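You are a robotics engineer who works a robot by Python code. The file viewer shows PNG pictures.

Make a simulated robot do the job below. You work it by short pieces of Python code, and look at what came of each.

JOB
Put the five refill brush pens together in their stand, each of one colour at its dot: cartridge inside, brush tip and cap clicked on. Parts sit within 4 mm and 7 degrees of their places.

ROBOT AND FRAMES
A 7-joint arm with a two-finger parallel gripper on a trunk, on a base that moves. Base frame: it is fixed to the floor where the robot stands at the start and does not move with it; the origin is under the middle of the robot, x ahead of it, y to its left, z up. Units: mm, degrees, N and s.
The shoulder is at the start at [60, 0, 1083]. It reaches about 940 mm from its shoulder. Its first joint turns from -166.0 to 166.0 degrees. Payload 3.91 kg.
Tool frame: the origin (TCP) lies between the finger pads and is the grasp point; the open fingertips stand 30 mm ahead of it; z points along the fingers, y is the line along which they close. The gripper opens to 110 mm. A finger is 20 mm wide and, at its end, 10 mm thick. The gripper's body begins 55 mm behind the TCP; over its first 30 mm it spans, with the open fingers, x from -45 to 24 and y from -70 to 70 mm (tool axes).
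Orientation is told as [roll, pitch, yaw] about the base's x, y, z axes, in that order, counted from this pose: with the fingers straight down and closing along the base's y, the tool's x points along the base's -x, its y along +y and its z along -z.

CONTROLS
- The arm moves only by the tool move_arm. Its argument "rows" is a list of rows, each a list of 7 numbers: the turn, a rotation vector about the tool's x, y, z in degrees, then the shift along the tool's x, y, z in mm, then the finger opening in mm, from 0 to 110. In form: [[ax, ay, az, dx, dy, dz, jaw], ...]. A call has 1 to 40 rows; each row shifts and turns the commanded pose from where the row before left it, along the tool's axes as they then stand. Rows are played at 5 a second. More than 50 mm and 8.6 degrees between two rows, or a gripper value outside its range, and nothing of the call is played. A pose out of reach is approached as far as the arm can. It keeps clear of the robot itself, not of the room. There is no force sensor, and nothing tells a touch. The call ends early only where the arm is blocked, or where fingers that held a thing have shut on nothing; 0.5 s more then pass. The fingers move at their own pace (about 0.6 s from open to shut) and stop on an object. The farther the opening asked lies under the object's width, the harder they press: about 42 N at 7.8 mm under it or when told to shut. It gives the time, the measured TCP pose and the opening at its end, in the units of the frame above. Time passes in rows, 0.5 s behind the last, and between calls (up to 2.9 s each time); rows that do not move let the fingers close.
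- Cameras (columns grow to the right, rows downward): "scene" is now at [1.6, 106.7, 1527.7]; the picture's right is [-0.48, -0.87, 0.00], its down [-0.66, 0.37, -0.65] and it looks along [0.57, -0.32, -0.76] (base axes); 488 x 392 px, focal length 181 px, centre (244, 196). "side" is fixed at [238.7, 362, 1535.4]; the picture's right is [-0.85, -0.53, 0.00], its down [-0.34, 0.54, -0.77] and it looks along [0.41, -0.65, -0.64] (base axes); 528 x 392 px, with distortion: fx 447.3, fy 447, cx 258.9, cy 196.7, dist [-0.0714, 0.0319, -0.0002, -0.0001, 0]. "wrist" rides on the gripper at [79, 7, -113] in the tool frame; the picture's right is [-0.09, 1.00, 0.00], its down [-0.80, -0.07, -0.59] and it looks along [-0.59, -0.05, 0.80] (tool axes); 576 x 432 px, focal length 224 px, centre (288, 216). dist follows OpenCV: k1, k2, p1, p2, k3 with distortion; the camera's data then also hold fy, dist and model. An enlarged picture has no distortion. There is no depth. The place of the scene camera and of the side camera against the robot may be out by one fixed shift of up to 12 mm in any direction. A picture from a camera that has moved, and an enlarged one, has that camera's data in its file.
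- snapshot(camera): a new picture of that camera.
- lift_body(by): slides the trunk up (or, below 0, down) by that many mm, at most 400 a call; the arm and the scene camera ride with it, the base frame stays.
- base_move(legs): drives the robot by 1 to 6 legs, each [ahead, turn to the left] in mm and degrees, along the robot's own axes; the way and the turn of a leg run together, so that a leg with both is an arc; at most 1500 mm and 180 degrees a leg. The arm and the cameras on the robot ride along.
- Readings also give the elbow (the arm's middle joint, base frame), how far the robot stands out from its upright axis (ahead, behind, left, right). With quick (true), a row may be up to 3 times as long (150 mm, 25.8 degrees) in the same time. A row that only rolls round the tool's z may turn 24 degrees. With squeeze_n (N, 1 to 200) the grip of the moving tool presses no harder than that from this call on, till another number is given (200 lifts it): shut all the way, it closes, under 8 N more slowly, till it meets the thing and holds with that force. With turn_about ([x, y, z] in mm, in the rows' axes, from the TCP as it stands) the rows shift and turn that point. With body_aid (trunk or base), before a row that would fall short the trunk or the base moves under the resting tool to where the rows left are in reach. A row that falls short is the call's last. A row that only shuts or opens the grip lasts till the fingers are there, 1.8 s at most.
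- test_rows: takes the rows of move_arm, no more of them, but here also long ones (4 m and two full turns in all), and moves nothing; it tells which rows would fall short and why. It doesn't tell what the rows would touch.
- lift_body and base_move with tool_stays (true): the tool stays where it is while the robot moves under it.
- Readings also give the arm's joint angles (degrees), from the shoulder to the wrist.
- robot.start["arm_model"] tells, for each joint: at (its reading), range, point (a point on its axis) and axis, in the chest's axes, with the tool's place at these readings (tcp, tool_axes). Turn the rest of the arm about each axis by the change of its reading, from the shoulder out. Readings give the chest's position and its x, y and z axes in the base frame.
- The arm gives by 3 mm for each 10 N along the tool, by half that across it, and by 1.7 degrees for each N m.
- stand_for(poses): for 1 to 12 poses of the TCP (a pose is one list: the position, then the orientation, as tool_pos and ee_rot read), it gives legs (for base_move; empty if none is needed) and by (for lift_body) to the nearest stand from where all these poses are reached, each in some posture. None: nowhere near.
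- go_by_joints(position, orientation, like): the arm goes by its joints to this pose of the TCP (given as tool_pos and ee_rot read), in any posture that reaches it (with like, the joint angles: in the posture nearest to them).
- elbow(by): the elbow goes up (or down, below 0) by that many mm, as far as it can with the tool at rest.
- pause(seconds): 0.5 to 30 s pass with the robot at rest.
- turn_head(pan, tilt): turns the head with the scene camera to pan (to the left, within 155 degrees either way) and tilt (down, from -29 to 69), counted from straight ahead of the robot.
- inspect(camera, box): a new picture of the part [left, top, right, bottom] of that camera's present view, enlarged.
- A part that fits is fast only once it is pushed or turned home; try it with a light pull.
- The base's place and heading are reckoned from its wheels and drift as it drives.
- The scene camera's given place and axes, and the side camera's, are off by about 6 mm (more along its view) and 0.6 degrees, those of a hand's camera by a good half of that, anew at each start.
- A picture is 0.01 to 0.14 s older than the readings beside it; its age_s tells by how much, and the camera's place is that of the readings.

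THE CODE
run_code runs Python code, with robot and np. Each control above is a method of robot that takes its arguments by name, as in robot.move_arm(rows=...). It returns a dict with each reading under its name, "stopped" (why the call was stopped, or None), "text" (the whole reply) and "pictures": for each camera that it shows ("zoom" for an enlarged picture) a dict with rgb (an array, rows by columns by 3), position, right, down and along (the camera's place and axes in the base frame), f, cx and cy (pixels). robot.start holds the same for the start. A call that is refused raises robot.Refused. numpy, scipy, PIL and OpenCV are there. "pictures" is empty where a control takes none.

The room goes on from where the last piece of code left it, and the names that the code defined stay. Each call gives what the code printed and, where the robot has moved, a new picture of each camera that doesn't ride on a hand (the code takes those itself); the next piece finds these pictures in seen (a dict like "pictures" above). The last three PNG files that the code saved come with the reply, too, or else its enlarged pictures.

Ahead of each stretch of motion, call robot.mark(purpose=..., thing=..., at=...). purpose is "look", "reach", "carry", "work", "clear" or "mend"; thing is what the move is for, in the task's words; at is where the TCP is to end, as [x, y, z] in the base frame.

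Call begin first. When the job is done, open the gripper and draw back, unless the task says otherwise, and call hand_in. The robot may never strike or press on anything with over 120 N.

Request:
begin()

```text
The code runs in /workdir/runs/start0.
clock: 0.0
tool_pos: [254.0, -375.3, 1128.1]
ee_rot: [0.0, 0.0, 0.0]
opening: 109.8
joint angles: [22.8, 10.9, -45.0, 108.3, 8.6, 64.2, -71.0]
elbow: [140.3, -60.5, 1452.6]
trunk travel left (down, up): [-528.0, 82.0]
robot x, y, heading: [0.8, -1.7, -0.2]
stands out: [303.0, 250.0, 258.0, 444.0]
chest position: [-0.0, -1.0, 1082.8]
chest axes: [[1.0, 0.0, 0.0], [0.0, 1.0, 0.0], [0.0, 0.0, 1.0]]
head pan, tilt: [-29.0, 49.3]
at 0 s; pictures: scene, side
```

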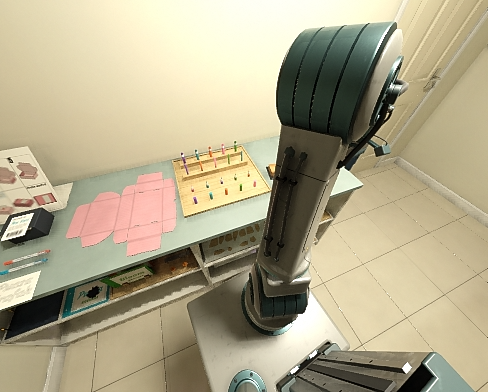

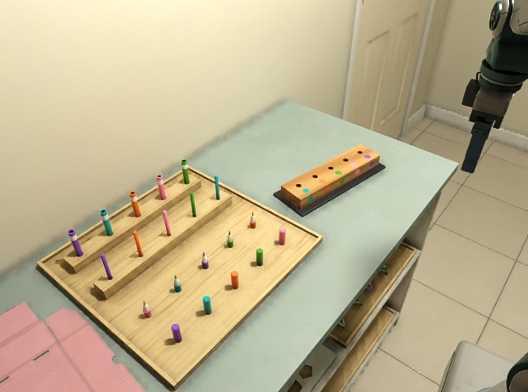

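```python
from PIL import Image
import json
def info(d, depth=0):
    for k,v in d.items():
        if isinstance(v,dict):
            print(' '*depth+k+':'); info(v,depth+2)
        elif isinstance(v,np.ndarray) and v.size>20: print(' '*depth+k, v.shape)
        else: print(' '*depth+k, v)
info(robot.start)
r=robot.inspect(camera='side', box=[20,140,340,392])
info(r)
Image.fromarray(r['pictures']['zoom']['rgb']).save('a.png')
r=robot.inspect(camera='side', box=[265,130,395,225])
Image.fromarray(r['pictures']['zoom']['rgb']).save('b.png')
r=robot.snapshot(camera='wrist')
info(r)
Image.fromarray(r['pictures']['wrist']['rgb']).save('c.png')
```

```text
stopped None
text clock: 0.0
tool_pos: [254.0, -375.3, 1128.1]
ee_rot: [0.0, 0.0, 0.0]
opening: 109.8
joint angles: [22.8, 10.9, -45.0, 108.3, 8.6, 64.2, -71.0]
elbow: [140.3, -60.5, 1452.6]
trunk travel left (down, up): [-528.0, 82.0]
robot x, y, heading: [0.8, -1.7, -0.2]
stands out: [303.0, 250.0, 258.0, 444.0]
chest position: [-0.0, -1.0, 1082.8]
chest axes: [[1.0, 0.0, 0.0], [0.0, 1.0, 0.0], [0.0, 0.0, 1.0]]
head pan, tilt: [-29.0, 49.3]
clock 0.0
tool_pos [254.0, -375.3, 1128.1]
ee_rot [0.0, 0.0, 0.0]
opening 109.8
joint angles [22.8, 10.9, -45.0, 108.3, 8.6, 64.2, -71.0]
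elbow [140.3, -60.5, 1452.6]
trunk travel left (down, up) [-528.0, 82.0]
robot x, y, heading [0.8, -1.7, -0.2]
stands out [303.0, 250.0, 258.0, 444.0]
chest position [-0.0, -1.0, 1082.8]
chest axes [[1.0, 0.0, 0.0], [0.0, 1.0, 0.0], [0.0, 0.0, 1.0]]
head pan, tilt [-29.0, 49.3]
pictures:
  scene:
    position [   1.6  106.7 1527.7]
    right [-0.4842 -0.8749  0.    ]
    down [-0.6636  0.3673 -0.6517]
    along [ 0.5702 -0.3156 -0.7585]
    f 180.6
    cx 244.0
    cy 196.0
    age_s 0.04
    rgb (392, 488, 3)
  wrist:
    position [ 174.3 -367.  1240.4]
    right [ 0.0866  0.9962 -0.001 ]
    down [ 0.802  -0.0691  0.5933]
    along [ 0.591  -0.0522 -0.805 ]
    f 224.3
    cx 288.0
    cy 216.0
    age_s 0.04
    rgb (432, 576, 3)
  side:
    position [ 238.7  362.  1535.4]
    right [-0.8477 -0.5305  0.    ]
    down [-0.3391  0.5419 -0.769 ]
    along [ 0.4079 -0.6518 -0.6393]
    f 447.3
    cx 258.9
    cy 196.7
    fy 447.0
    dist [-0.0714  0.0319 -0.0002 -0.0001  0.    ]
    model radial
    age_s 0.024
    rgb (392, 528, 3)
arm_model:
  at [22.8, 10.92, -45.0, 108.29, 8.55, 64.19, -71.03]
  range [[-164.0, 164.0], [-84.0, 118.0], [-147.0, 147.0], [2.0, 147.0], [-164.0, 164.0], [-115.0, 115.0], [-172.0, 172.0]]
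  point [[60.0, 0.0, -159.9], [60.0, 0.0, 0.1], [79.9, -8.3, 112.0], [140.2, -62.7, 368.1], [183.6, -171.6, 353.0], [253.2, -374.2, 249.5], [253.2, -374.2, 179.5]]
  axis [[0.0, 0.0, -1.0], [0.3876, 0.9218, 0.0], [0.1746, -0.0734, 0.9819], [0.9141, 0.3828, -0.1339], [0.2928, -0.8514, -0.4352], [0.9457, 0.3252, 0.0], [0.0, -0.0001, -1.0]]
  slides [False, False, False, False, False, False, False]
  tcp [253.2, -374.2, 44.5]
  tool_axes [[-1.0, -0.0001, 0.0], [-0.0001, 1.0, -0.0001], [0.0, -0.0001, -1.0]]
stopped None
text 1.52 times; it has an f, cx and cy of its own
1.52 times; it has an f, cx and cy of its own 
pictures:
  zoom:
    position [ 238.7  362.  1535.4]
    right [-0.8477 -0.5305  0.    ]
    down [-0.3391  0.5419 -0.769 ]
    along [ 0.4079 -0.6518 -0.6393]
    f 678.4
    cx 387.9
    cy 87.6
    age_s 0.024
    rgb (393, 528, 3)
stopped None
text taken
taken 
pictures:
  wrist:
    position [ 174.3 -367.  1240.4]
    right [ 0.0866  0.9962 -0.001 ]
    down [ 0.802  -0.0691  0.5933]
    along [ 0.591  -0.0522 -0.805 ]
    f 224.3
    cx 288.0
    cy 216.0
    age_s 0.04
    rgb (432, 576, 3)
at 0 s; pictures: a.png, b.png, c.png
```

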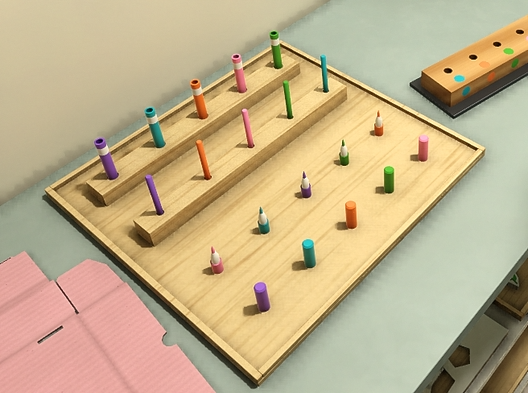

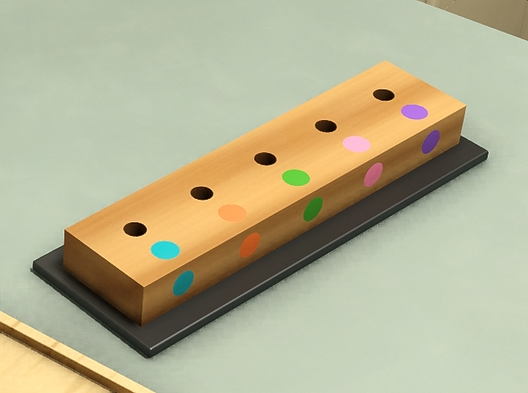

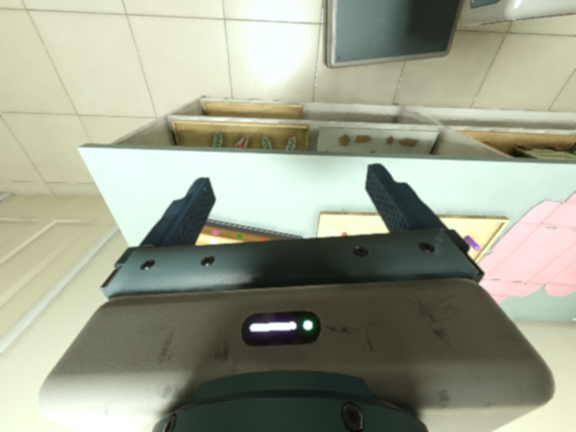

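```python
P={}
def zoom(cam,box,name,scale=2):
    r=robot.inspect(camera=cam, box=box)
    p=r['pictures']['zoom']; P[name]=p
    im=Image.fromarray(p['rgb'])
    if scale!=1: im=im.resize((im.width*scale,im.height*scale),Image.LANCZOS)
    im.save(name+'.png')
    print(name,p['rgb'].shape,p['f'],p['cx'],p['cy'],r['text'][:20])
    return p
zoom('side',[55,200,175,290],'s1')
zoom('side',[120,150,240,240],'s2')
zoom('side',[130,262,250,352],'s3')
```

```text
s1 (393, 528, 3) 1917.9 888.6 -14.3 4.29 times; it has a
s2 (393, 528, 3) 1936.9 607.7 203.7 4.33 times; it has a
s3 (393, 528, 3) 1908.0 561.6 -279.4 4.27 times; it has a
at 0 s; pictures: s1.png, s2.png, s3.png
```

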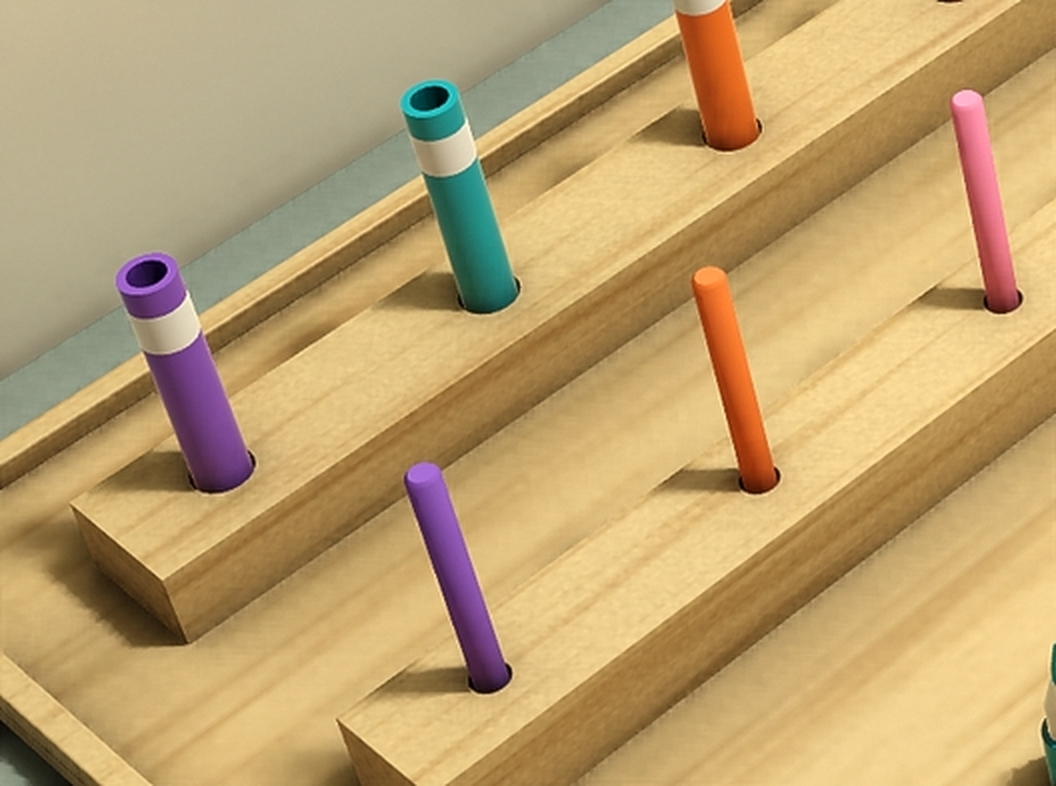

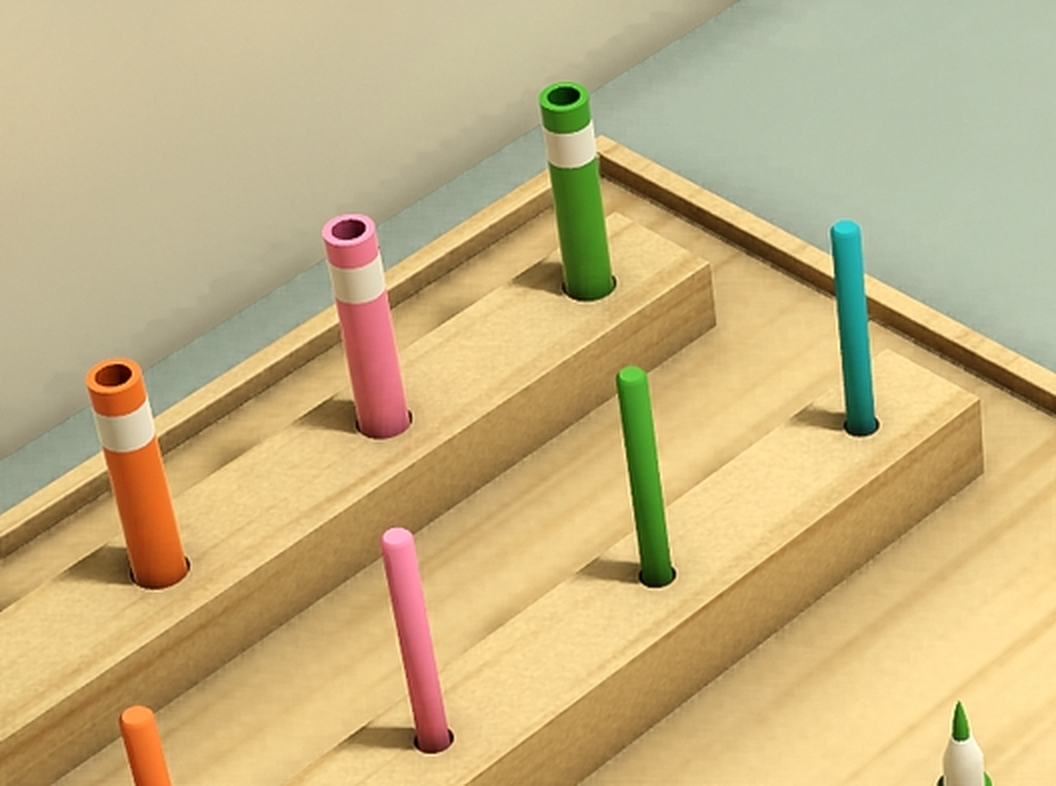

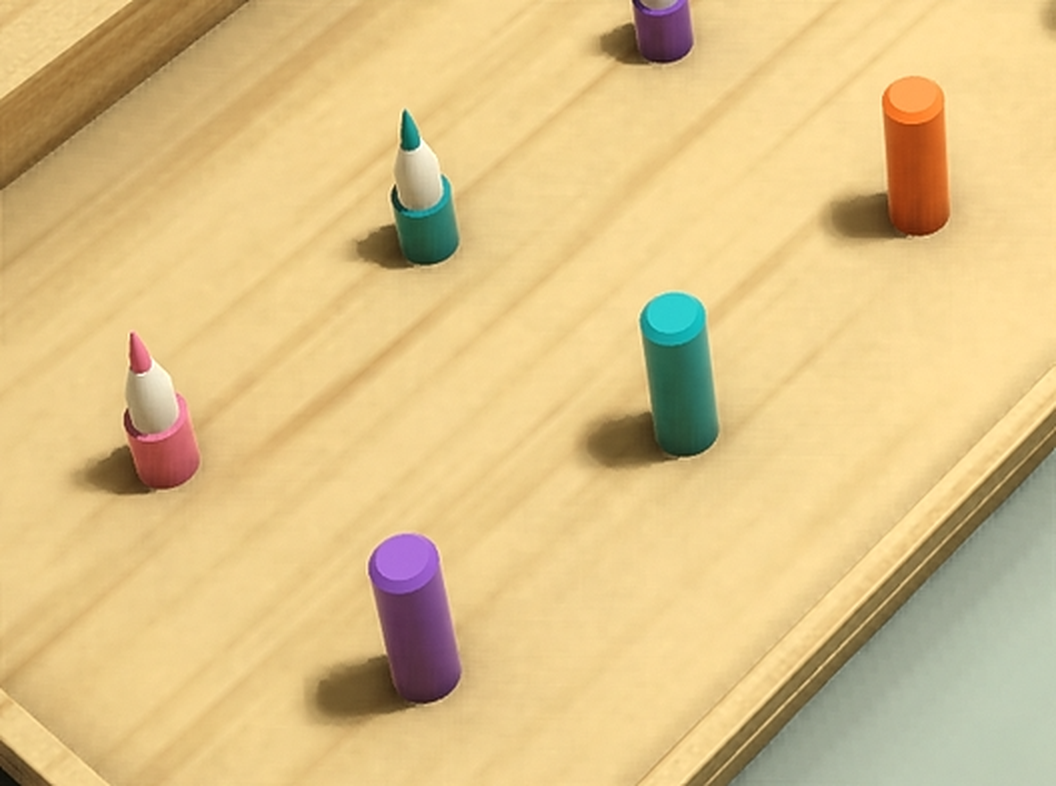

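```python
zoom('side',[190,200,310,290],'s4')
zoom('scene',[168,138,274,222],'h1')
zoom('scene',[0,130,120,320],'h2')
```

```text
s4 (393, 528, 3) 1942.3 302.7 -14.6 4.34 times; it has a
h1 (392, 488, 3) 831.6 349.9 269.7 4.60 times; it has a
h2 (392, 488, 3) 372.7 503.4 136.2 2.06 times; it has a
at 0 s; pictures: s4.png, h1.png, h2.png
```

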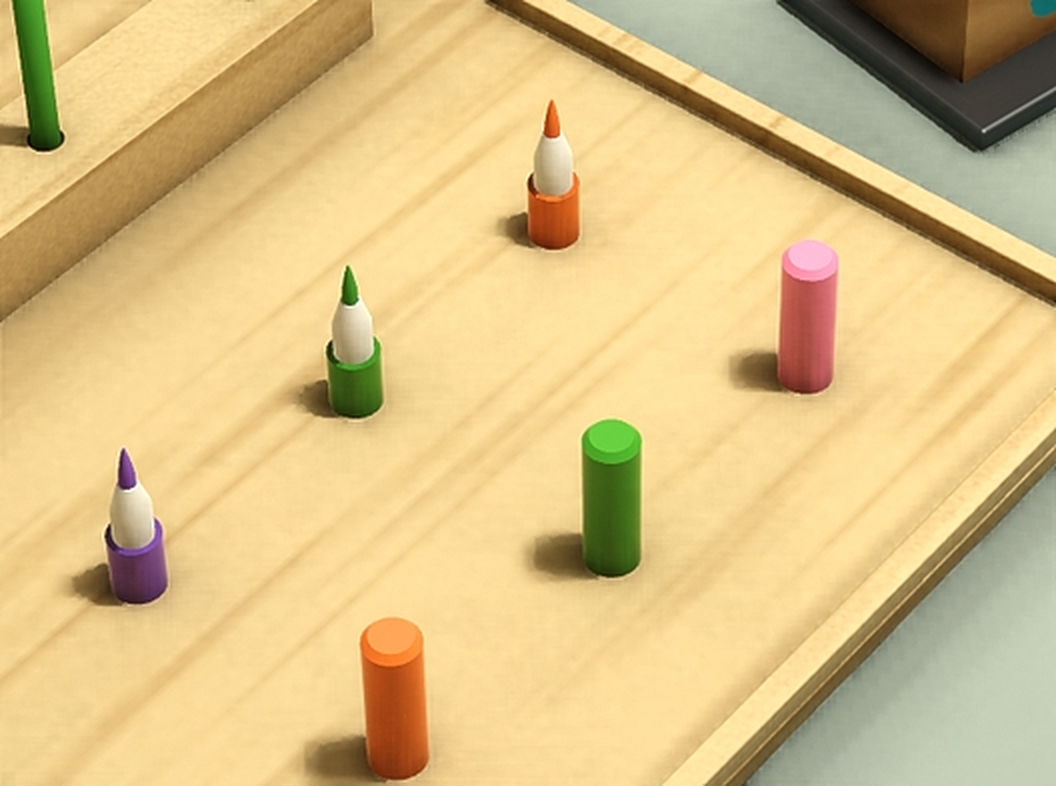

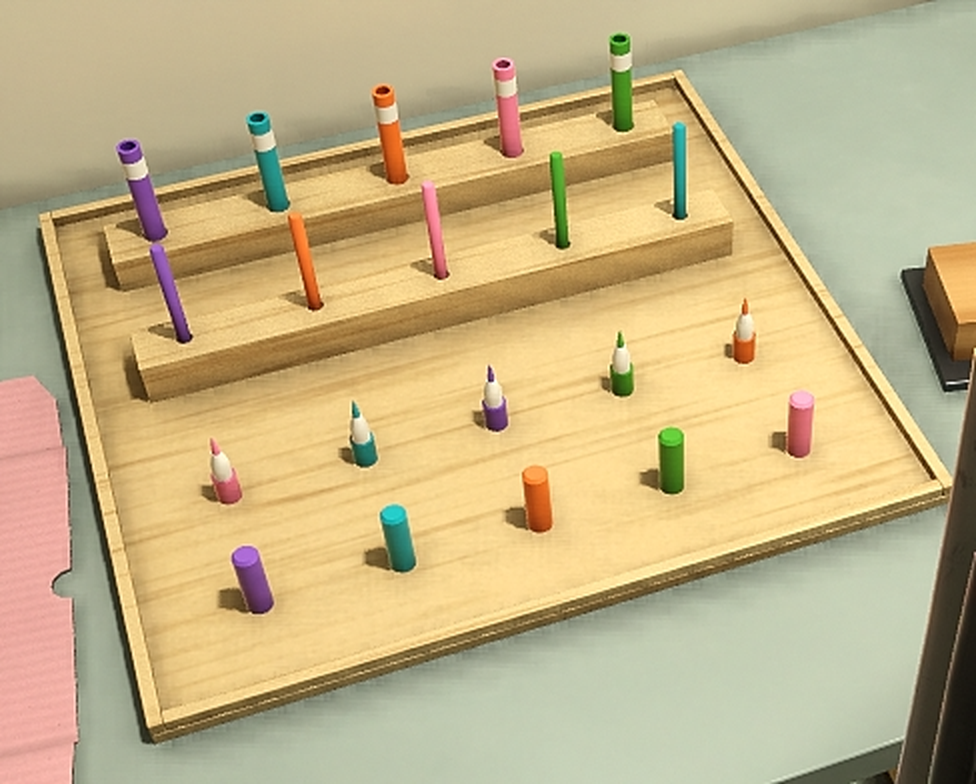

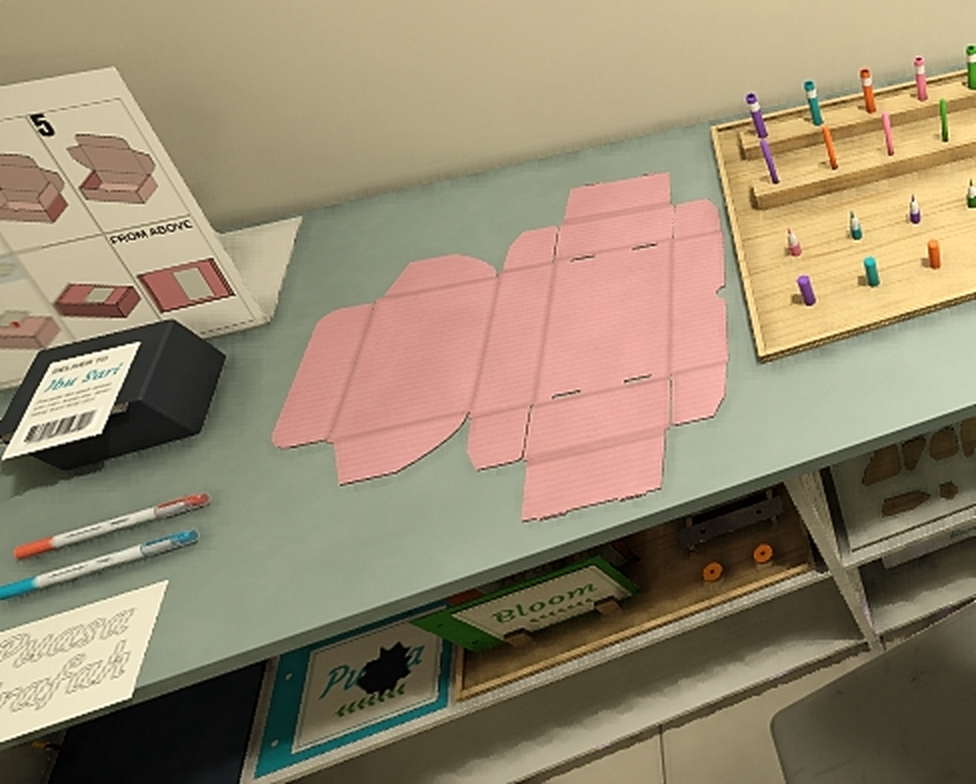

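```python
np.set_printoptions(precision=2,suppress=True,linewidth=160)
def ray(p,u,v):
    d=np.array(p['right'])*(u-p['cx'])/p['f']+np.array(p['down'])*(v-p['cy'])/p['f']+np.array(p['along'])
    return np.array(p['position'],float), d/np.linalg.norm(d)
def tri(rs):
    A=np.zeros((3,3));b=np.zeros(3)
    for o,d in rs:
        M=np.eye(3)-np.outer(d,d);A+=M;b+=M@o
    x=np.linalg.solve(A,b)
    return x,[np.linalg.norm((np.eye(3)-np.outer(d,d))@(x-o)) for o,d in rs]
def proj(p,X):
    d=np.array(X)-np.array(p['position'])
    z=d@np.array(p['along'])
    return np.array([p['cx']+p['f']*(d@np.array(p['right']))/z,p['cy']+p['f']*(d@np.array(p['down']))/z])
obs0={
'Bt_purple':[('s1',147.5,273),('h1',129,146)],'Bt_teal':[('s1',430,98),('h1',259,118)],'Bt_orange':[('s2',113.5,376),('h1',384,91)],'Bt_pink':[('s2',349,230),('h1',503,64)],'Bt_green':[('s2',563.5,96),('h1',620,39)],
'Bh_purple':[('s1',222,470),('h1',155,234)],'Bh_teal':[('s1',489,293),('h1',278,205)],'Bh_orange':[('s2',161,569),('h1',398,178)],'Bh_pink':[('s2',385,421),('h1',512,151)],'Bh_green':[('s2',589,285),('h1',623,126)],
'Ct_purple':[('s1',422,473),('h1',157,248)],'Ct_orange':[('s1',709,277),('h1',295,217)],'Ct_pink':[('s1',966,99),('h1',428,185)],'Ct_green':[('s2',632,374),('h1',556,155)],'Ct_teal':[('s2',845,227),('h1',679,126)],
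'Ch_purple':[('s1',490,678),('h1',185,338)],'Ch_orange':[('s1',759.5,479),('h1',315,305)],'Ch_pink':[('s1',1003,300),('h1',442,275)],'Ch_green':[('s2',657.5,576),('h1',563,244)],'Ch_teal':[('s2',862,426),('h1',681,215)],
'Tt_pink':[('s3',133,331),('h1',213,438)],'Tt_teal':[('s3',405,108),('h1',354,401)],'Tt_purple':[('s4',124,448),('h1',490,365)],'Tt_green':[('s4',348,265),('h1',620,331)],'Tt_orange':[('s4',552,99),('h1',745,298)],
'Kt_purple':[('s3',404,557),('h1',245,555)],'Kt_teal':[('s3',673,313),('h1',394,513)],'Kt_orange':[('s3',913,95),('h1',535,474)],'Kt_green':[('s4',611,436),('h1',671,436)],'Kt_pink':[('s4',810,255),('h1',801,399)],
}
X0={}
for k,o in obs0.items():
    x,e=tri([ray(P[n],u/2,v/2) for n,u,v in o]);X0[k]=x
    print(k,x,np.round(e,1))
zoom('side',[270,160,358,226],'s5')
zoom('side',[305,130,393,196],'s6')
```

```text
Bt_purple [926.61   4.02 894.45] [7.1 7.1]
Bt_teal [918.89 -77.77 892.41] [6.8 6.8]
Bt_orange [ 910.3  -159.57  890.93] [6.6 6.6]
Bt_pink [ 899.23 -239.73  892.18] [6.4 6.4]
Bt_green [ 891.5  -322.9   890.12] [5.9 5.9]
Bh_purple [924.17   5.27 827.5 ] [6.9 6.9]
Bh_teal [915.7  -75.88 826.3 ] [6.8 6.8]
Bh_orange [ 907.89 -158.4   823.81] [6.4 6.4]
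Bh_pink [ 897.93 -239.2   823.9 ] [6.3 6.3]
Bh_green [ 890.18 -321.77  821.55] [5.7 5.7]
Ct_purple [814.64  18.72 900.59] [6.3 6.3]
Ct_orange [805.22 -62.09 899.35] [5.8 5.8]
Ct_pink [ 796.46 -143.6   898.6 ] [5.6 5.6]
Ct_green [ 787.03 -225.14  897.99] [5.3 5.3]
Ct_teal [ 778.07 -306.95  897.06] [5.1 5.1]
Ch_purple [813.3   19.32 831.42] [6.5 6.5]
Ch_orange [803.77 -61.24 831.36] [6.2 6.2]
Ch_pink [ 796.2  -143.59  828.09] [5.7 5.7]
Ch_green [ 786.38 -224.59  828.04] [5.8 5.8]
Ch_teal [ 777.81 -307.37  826.15] [5.6 5.6]
Tt_pink [702.51  33.24 851.65] [5.7 5.7]
Tt_teal [693.5  -47.62 850.55] [5.2 5.2]
Tt_purple [ 684.15 -128.87  849.46] [5.2 5.2]
Tt_green [ 674.82 -210.04  848.52] [4.8 4.8]
Tt_orange [ 664.93 -291.06  848.27] [4.4 4.4]
Kt_purple [615.8   44.89 847.6 ] [4.8 4.8]
Kt_teal [607.35 -36.47 845.24] [4.7 4.7]
Kt_orange [ 597.75 -117.02  844.27] [4.2 4.2]
Kt_green [ 588.5  -198.41  843.02] [3.8 3.8]
Kt_pink [ 578.54 -279.24  843.03] [3.5 3.5]
s5 (393, 528, 3) 2649.1 -63.8 218.3 5.92 times; it has a
s6 (393, 528, 3) 2638.9 -270.8 396.7 5.90 times; it has a
at 0 s; pictures: s5.png, s6.png
```

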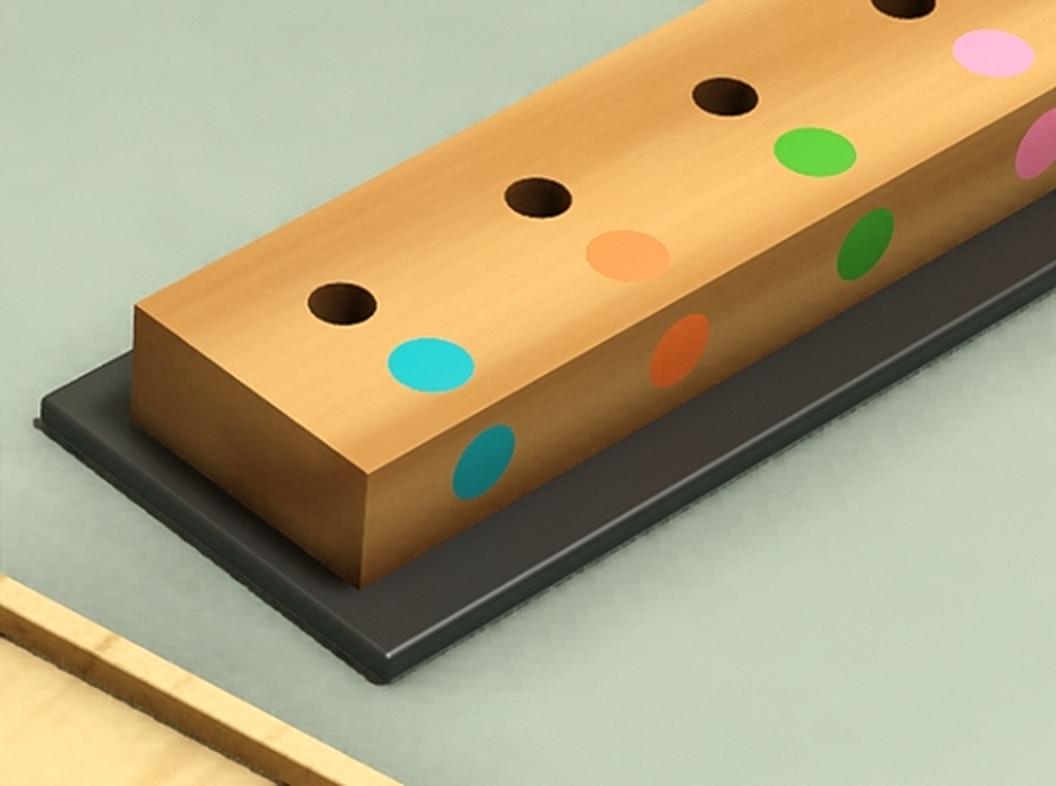

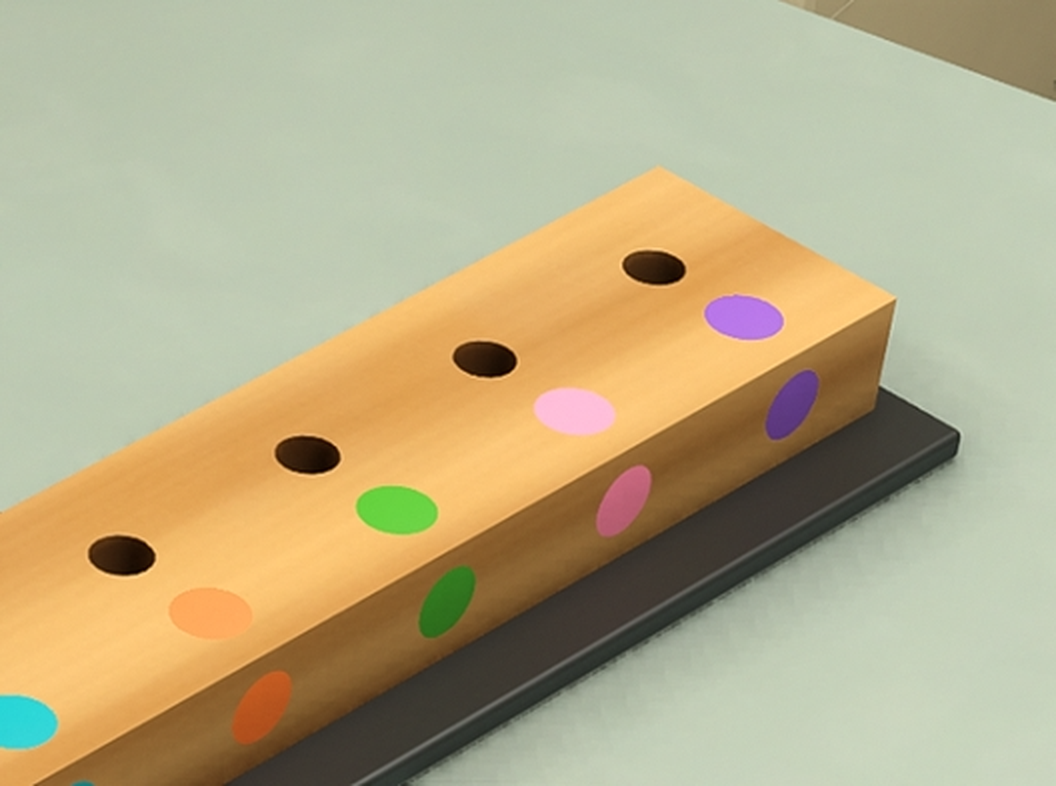

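```python
def onz(p,u,v,z):
    o,d=ray(p,u,v); return o+d*(z-o[2])/d[2]
w=robot.start['pictures']['wrist']; sc=robot.start['pictures']['scene']
for z in (790,800):
    print('edge wrist',[onz(w,u,v,z) for u,v in [(80,148),(300,156),(575,166)]])
    print('edge scene',[onz(sc,u,v,z) for u,v in [(363,183),(200,240),(0,310)]])
    print('tray wrist',[onz(w,u,v,z+15) for u,v in [(320,212),(510,218)]], 'scene',[onz(P['h1'],u/2,v/2,z+15) for u,v in [(950,482),(152,728)]])
for n,u,v in [('s5',342,303),('s5',538,197),('s5',725,96),('s6',485,359),('s6',654,267)]:
    print(onz(P[n],u/2,v/2,840))
poses=[[920,4,900,0,0,0],[890,-322,900,0,0,0],[920,4,1000,0,0,0],[615,45,840,0,0,0],[600,-640,900,0,0,0],[600,-640,1020,0,0,0]]
print(robot.stand_for(poses=poses))
for pit in (-15,-25,-35):
    print(pit,robot.stand_for(poses=[p[:4]+[pit,0] for p in poses]))
zoom('wrist',[180,190,330,260],'w0a')
zoom('wrist',[310,0,576,200],'w0b')
zoom('scene',[150,200,400,392],'h3')
```

```text
edge wrist [array([ 296.77, -804.18,  790.  ]), array([ 352.4 , -357.85,  790.  ]), array([425.3 , 227.05, 790.  ])]
edge scene [array([ 311.49, -845.53,  790.  ]), array([425.02,  96.28, 790.  ]), array([509.53, 799.26, 790.  ])]
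tray wrist [array([ 488.71, -318.34,  805.  ]), array([546.17, 140.43, 805.  ])] scene [array([ 512.45, -344.87,  805.  ]), array([569.78, 119.04, 805.  ])]
edge wrist [array([ 294.05, -794.47,  800.  ]), array([ 348.45, -358.05,  800.  ]), array([419.73, 213.86, 800.  ])]
edge scene [array([ 307.29, -832.62,  800.  ]), array([419.28,  96.42, 800.  ]), array([502.65, 789.87, 800.  ])]
tray wrist [array([ 481.49, -319.46,  815.  ]), array([537.63, 128.78, 815.  ])] scene [array([ 505.39, -338.63,  815.  ]), array([561.92, 118.87, 815.  ])]
[ 621.58 -437.25  840.  ]
[ 603.06 -492.64  840.  ]
[ 584.46 -548.13  840.  ]
[ 565.78 -603.33  840.  ]
[ 547.33 -659.    840.  ]
{'stopped': None, 'text': 'legs: None\nby: None', 'legs': None, 'by': None, 'pictures': {}}
-15 {'stopped': None, 'text': 'legs: None\nby: None', 'legs': None, 'by': None, 'pictures': {}}
-25 {'stopped': None, 'text': 'legs: None\nby: None', 'legs': None, 'by': None, 'pictures': {}}
-35 {'stopped': None, 'text': 'legs: [[0.0, -63.4], [167.7, 0.0], [0.0, 63.4]]\nby: 0.0', 'legs': [[0.0, -63.4], [167.7, 0.0], [0.0, 63.4]], 'by': 0.0, 'pictures': {}}
w0a (432, 576, 3) 861.4 414.7 181.4 3.84 times; it has a
w0b (432, 576, 3) 484.5 -46.1 466.6 2.16 times; it has a
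h3 (392, 488, 3) 352.6 183.5 9.4 1.95 times; it has a
at 0 s; pictures: scene, side, w0a.png, w0b.png, h3.png
```

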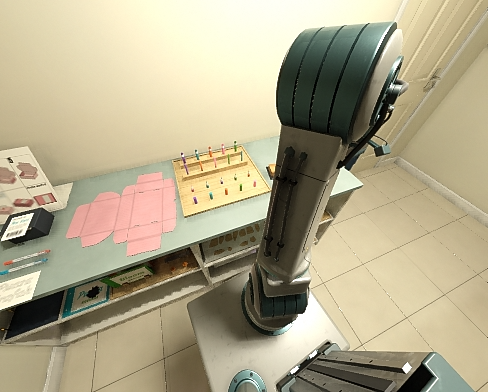

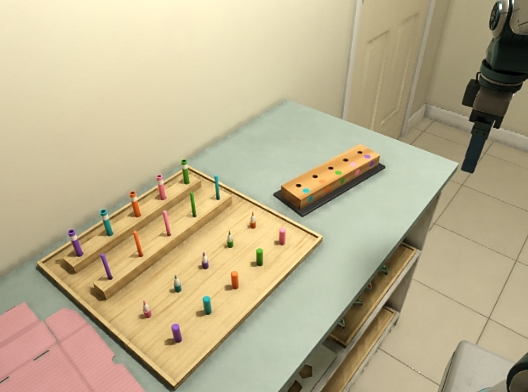

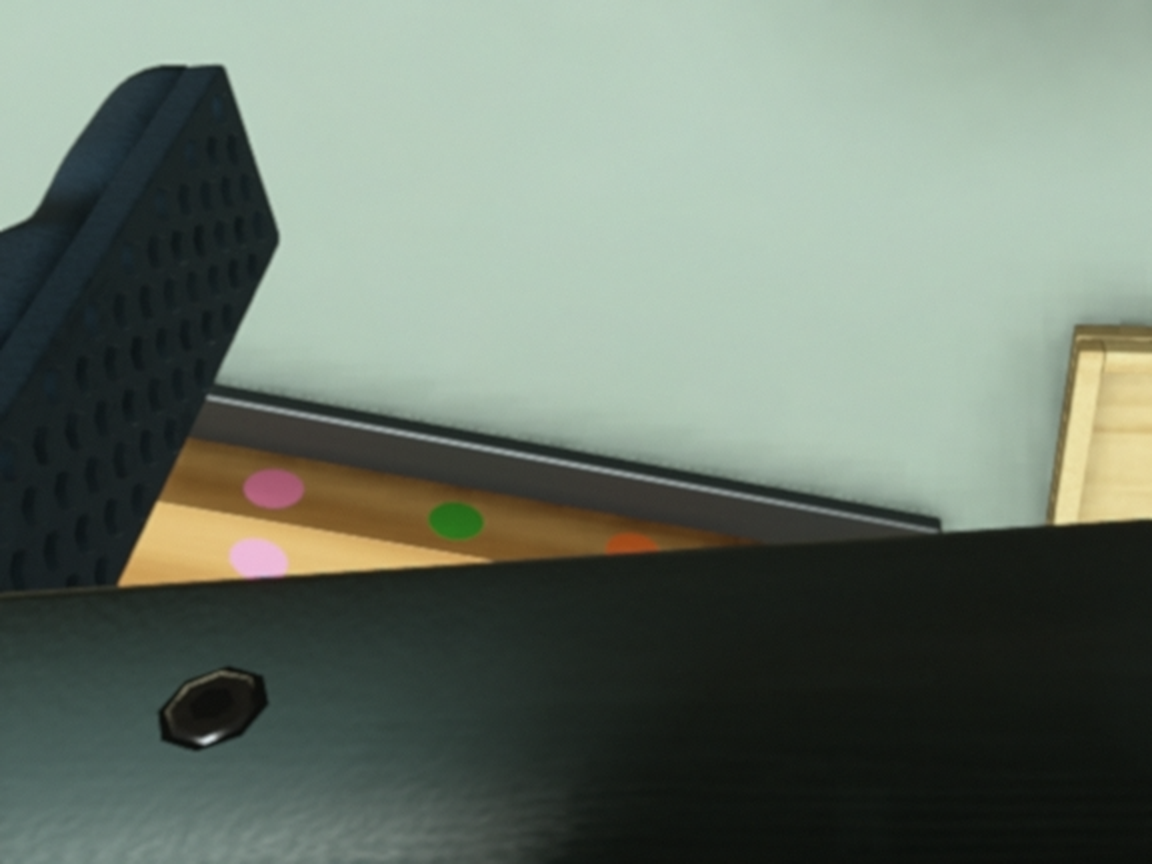

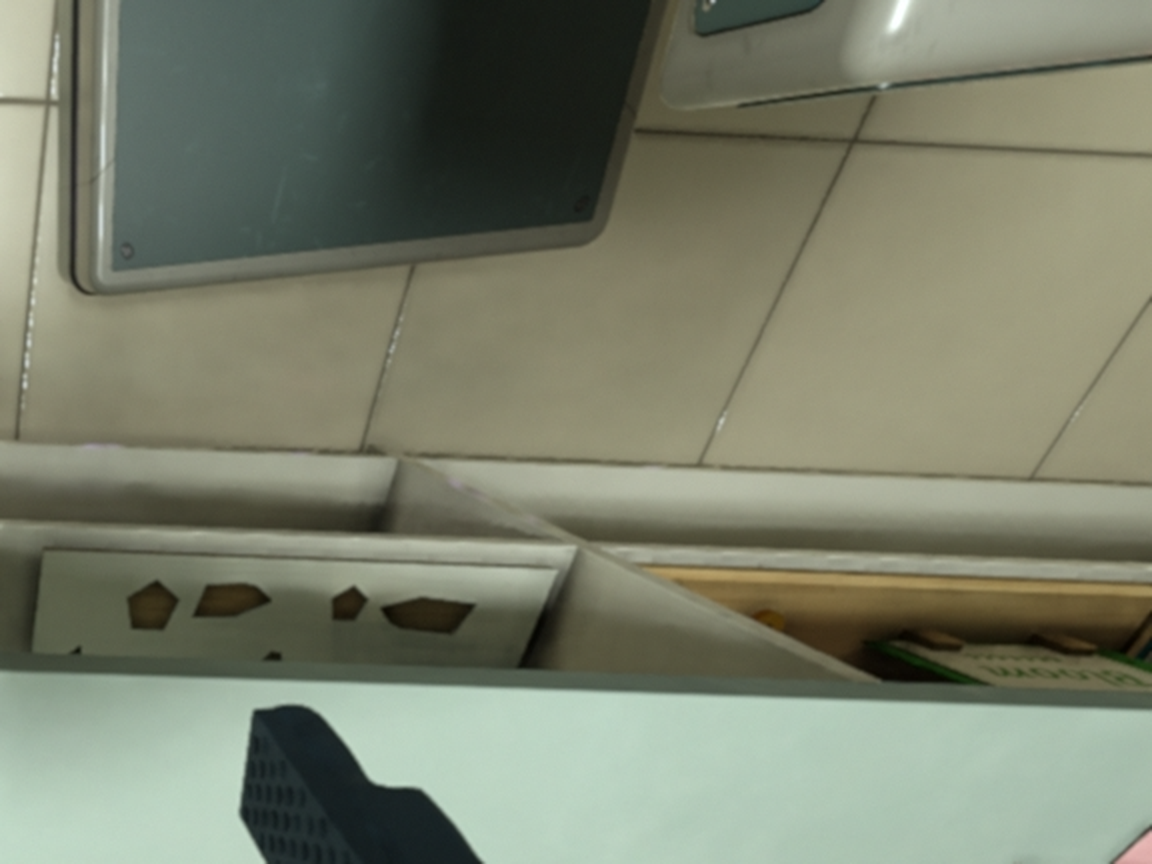

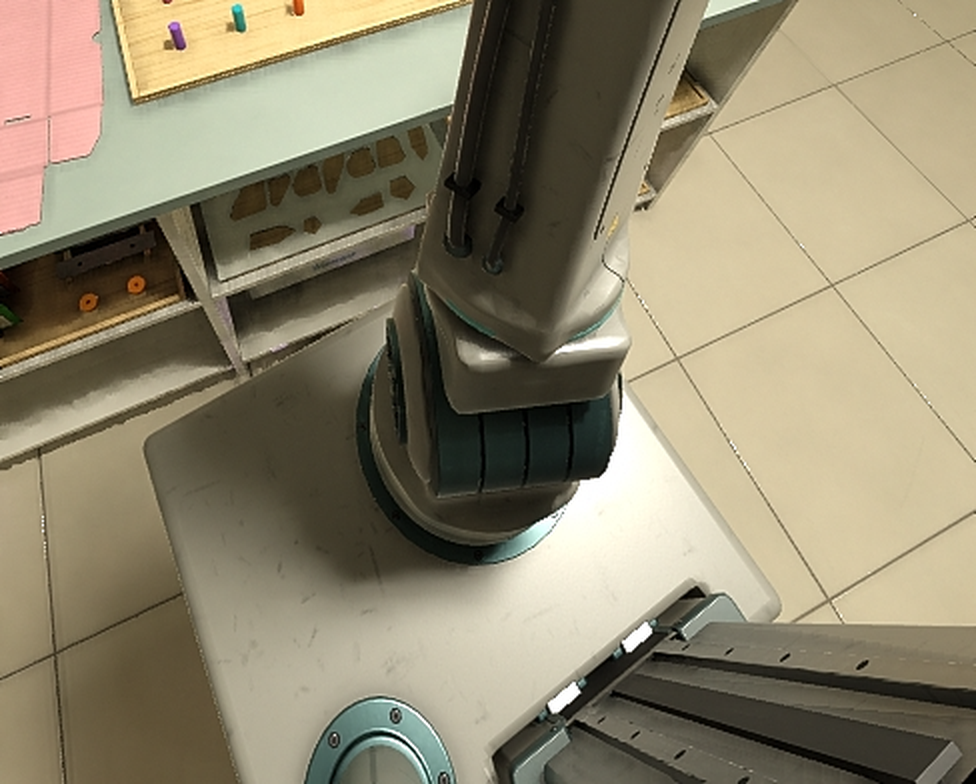

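```python
from scipy.spatial.transform import Rotation as Ro
from scipy.optimize import least_squares
am=robot.start['arm_model']
pts=np.array(am['point']);axs=np.array(am['axis']);q0=np.array(am['at'])
def fk(q):
    R=np.eye(3);t=np.zeros(3);out=[]
    for i in range(7):
        out.append(R@pts[i]+t)
        Ri=Ro.from_rotvec(axs[i]/np.linalg.norm(axs[i])*np.radians(q[i]-q0[i])).as_matrix()
        t=t+R@(pts[i]-Ri@pts[i]);R=R@Ri
    return R@np.array(am['tcp'])+t, R@np.array(am['tool_axes']).T, out
for q4 in (2,10,20,30,40,50,60):
    q=q0.copy();q[3]=q4
    o=fk(q)[2];print(q4,np.linalg.norm(o[5]-o[1]))
others=[[812,19,910,0,0,0],[812,19,1020,0,0,0],[615,45,850,0,0,0],[547,-659,930,0,0,0],[547,-659,1030,0,0,0]]
for pit in (-20,-25,-30,-35):
    print(pit,robot.stand_for(poses=[[920,4,895,0,pit,0],[890,-322,895,0,pit,0],[920,4,1000,0,pit,0]]+others)['text'])
print(robot.stand_for(poses=others)['text'])
# base corners and shelf foot, from the wrist picture
p=P['w0b']
for z in (200,250,300): print(z,onz(p,80/2,290/2,z),onz(p,600/2,243/2,z))
print('foot',onz(p,20/2,440/2,0),onz(p,1030/2,480/2,0))
print('top edge',onz(p,20/2,672/2,795),onz(p,1100/2,708/2,795))
zoom('side',[440,0,528,180],'g')
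```

```text
2 731.0591346168245
10 733.6723877190628
20 731.9209948382746
30 724.6085857636232
40 711.7910996088743
50 693.5666178305501
60 670.0746669832441
-20 legs: None
by: None
-25 legs: None
by: None
-30 legs: None
by: None
-35 legs: None
by: None
legs: None
by: None
200 [ 238.55 -218.88  200.  ] [243.43 233.24 200.  ]
250 [ 235.46 -226.    250.  ] [240.11 204.39 250.  ]
300 [ 232.37 -233.12  300.  ] [236.78 175.54 300.  ]
foot [ 390.35 -256.84    0.  ] [536.24 930.83   0.  ]
top edge [ 351.92 -329.26  795.  ] [415.45 194.17 795.  ]
g (393, 528, 3) 943.5 -64.2 428.3 2.11 times; it has a
at 0 s; pictures: scene, side, g.png
```

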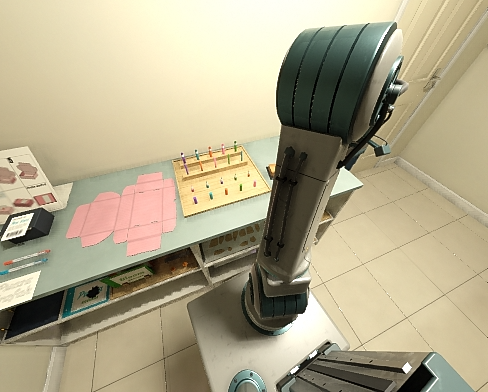

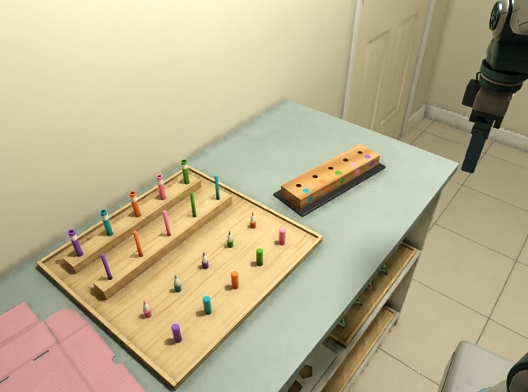

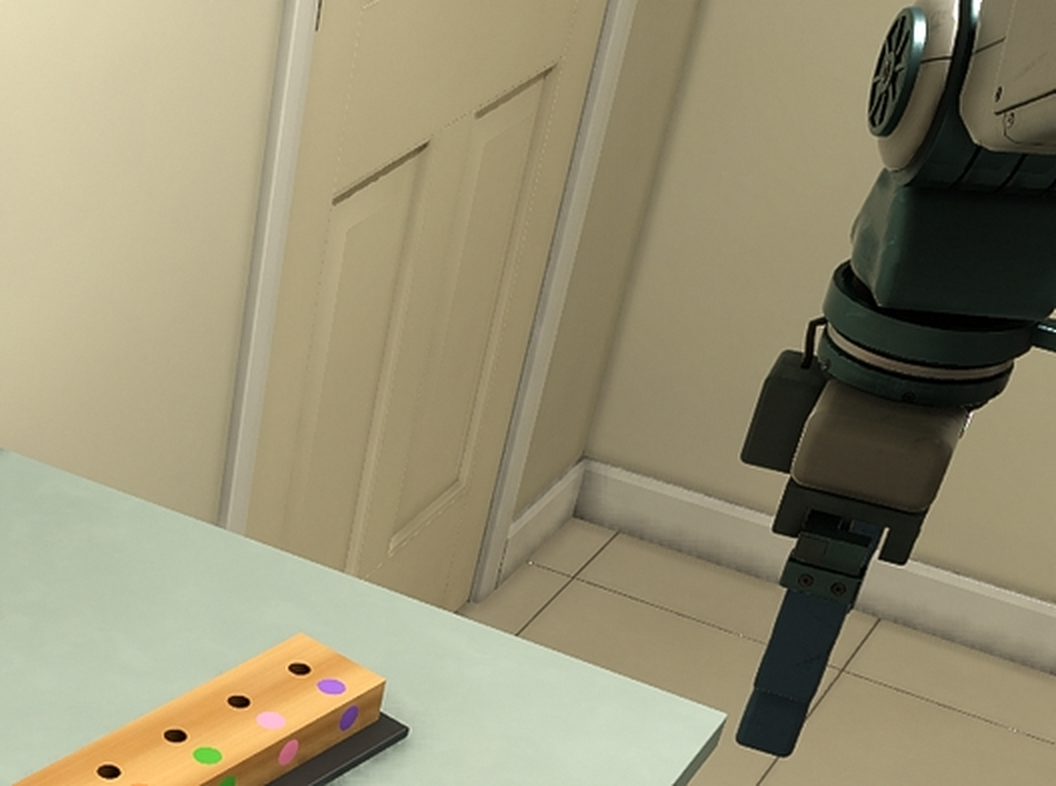

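```python
robot.mark(purpose='reach',thing='purple pen barrel',at=[915,4,900])
r=robot.base_move(legs=[[0,-71],[105,0],[0,64],[85,0]])
print(r['text'],r['stopped'])
last=r
r=robot.snapshot(camera='wrist');P['w1']=r['pictures']['wrist']
Image.fromarray(P['w1']['rgb']).resize((1152,864),Image.LANCZOS).save('w1.png')
print({k:v for k,v in P['w1'].items() if k!='rgb'})
```

```text
clock: 8.0
tool_pos: [332.9, -513.0, 1127.0]
ee_rot: [0.0, 0.0, -6.6]
opening: 109.8
joint angles: [22.9, 10.9, -44.9, 108.3, 8.6, 64.2, -71.0]
elbow: [256.8, -190.6, 1450.6]
trunk travel left (down, up): [-528.0, 82.0]
robot x, y, heading: [124.9, -108.6, -6.7]
stands out: [303.0, 258.0, 258.0, 444.0]
chest position: [124.3, -111.0, 1082.6]
chest axes: [[0.9933, -0.1159, -0.0005], [0.1159, 0.9933, 0.0], [0.0005, -0.0001, 1.0]]
head pan, tilt: [-29.0, 49.3] None
{'position': array([ 255.4, -494.8, 1239.3]), 'right': array([ 0.2 ,  0.98, -0.  ]), 'down': array([ 0.79, -0.16,  0.59]), 'along': array([ 0.58, -0.12, -0.8 ]), 'f': 224.3, 'cx': 288.0, 'cy': 216.0, 'age_s': 0.037}
at 8 s; pictures: scene, side, w1.png
```

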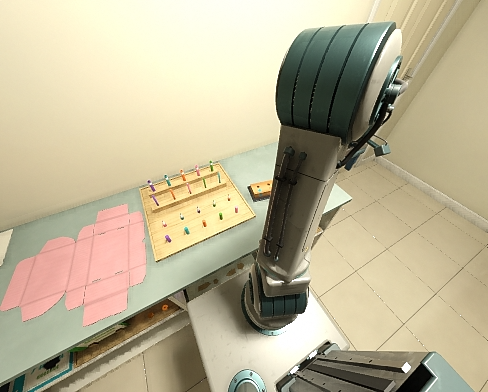

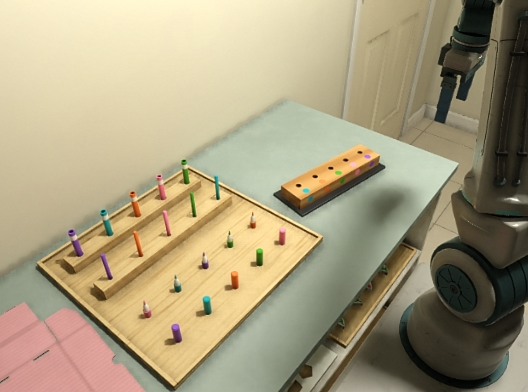

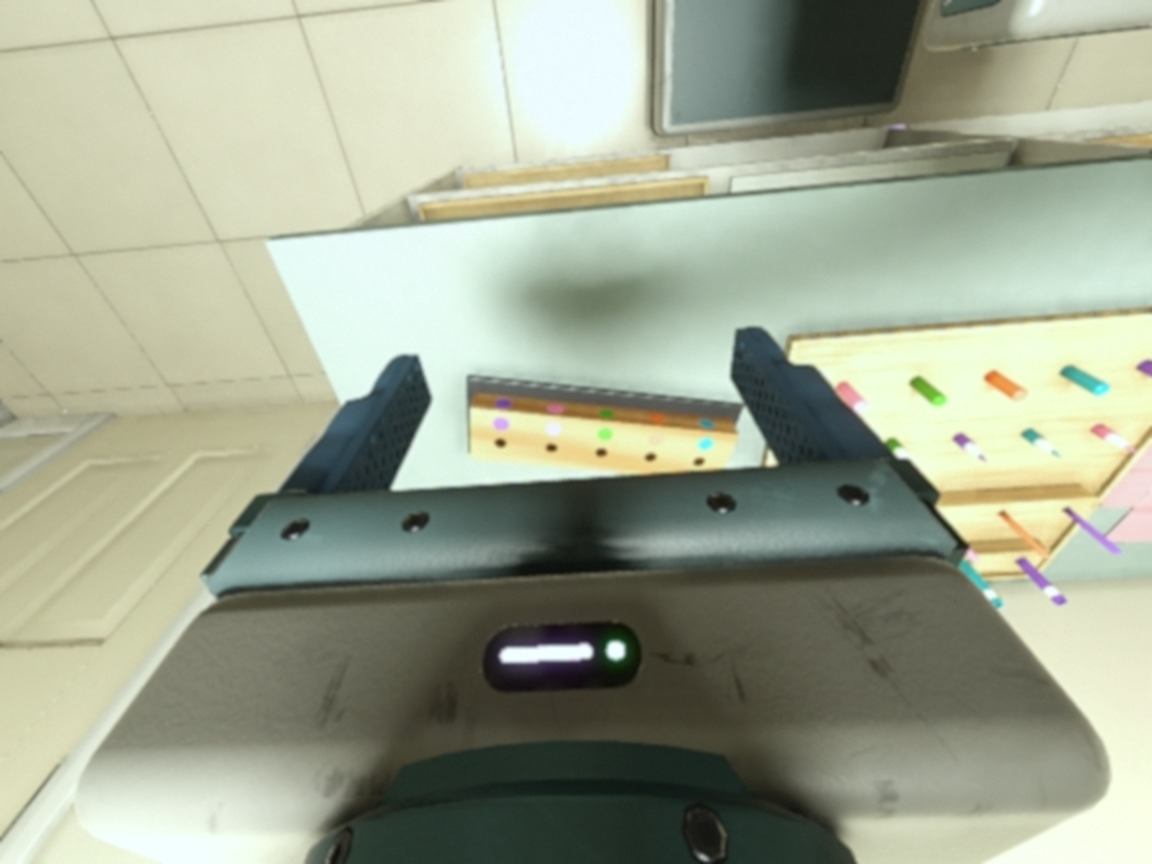

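```python
import cv2
ST={}
def station(name,r):
    ST[name]={k:r[k] for k in ('tool_pos','ee_rot','opening','joint angles','chest position','chest axes')}
station('w0',robot.start);station('w1',last)
def zq(cam,box,name):
    r=robot.inspect(camera=cam, box=[int(round(b)) for b in box]);P[name]=r['pictures']['zoom'];return P[name]
def show(name,scale=2,out=None):
    im=Image.fromarray(P[name]['rgb']);im.resize((int(im.width*scale),int(im.height*scale)),Image.LANCZOS).save((out or name)+'.png')
zq('wrist',[228,170,372,278],'w1_stand');zq('wrist',[140,172,240,247],'w1_fl');zq('wrist',[355,160,455,235],'w1_fr')
zq('wrist',[410,165,576,310],'w1_tray')
zq('scene',[135,155,260,265],'h4')
show('w1_stand');
for n in ('w1_fl','w1_fr'):
    a=(255*(P[n]['rgb']/255.)**0.55).astype(np.uint8);Image.fromarray(a).resize((1152,864),Image.LANCZOS).save(n+'.png')
for n in ('w1_stand','w1_fl','w1_fr'):print({k:(v.tolist() if hasattr(v,'tolist') else v) for k,v in P[n].items() if k!='rgb'})
```

```text
{'position': [255.4, -494.8, 1239.3], 'right': [0.2033, 0.9791, -0.0001], 'down': [0.7876, -0.1635, 0.5941], 'along': [0.5817, -0.121, -0.8043], 'f': 897.3, 'cx': 240.0, 'cy': 184.0, 'age_s': 0.037}
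{'position': [255.4, -494.8, 1239.3], 'right': [0.2033, 0.9791, -0.0001], 'down': [0.7876, -0.1635, 0.5941], 'along': [0.5817, -0.121, -0.8043], 'f': 1292.0, 'cx': 852.5, 'cy': 253.4, 'age_s': 0.037}
{'position': [255.4, -494.8, 1239.3], 'right': [0.2033, 0.9791, -0.0001], 'down': [0.7876, -0.1635, 0.5941], 'along': [0.5817, -0.121, -0.8043], 'f': 1292.0, 'cx': -385.9, 'cy': 322.6, 'age_s': 0.037}
at 8 s; pictures: w1_stand.png, w1_fl.png, w1_fr.png
```

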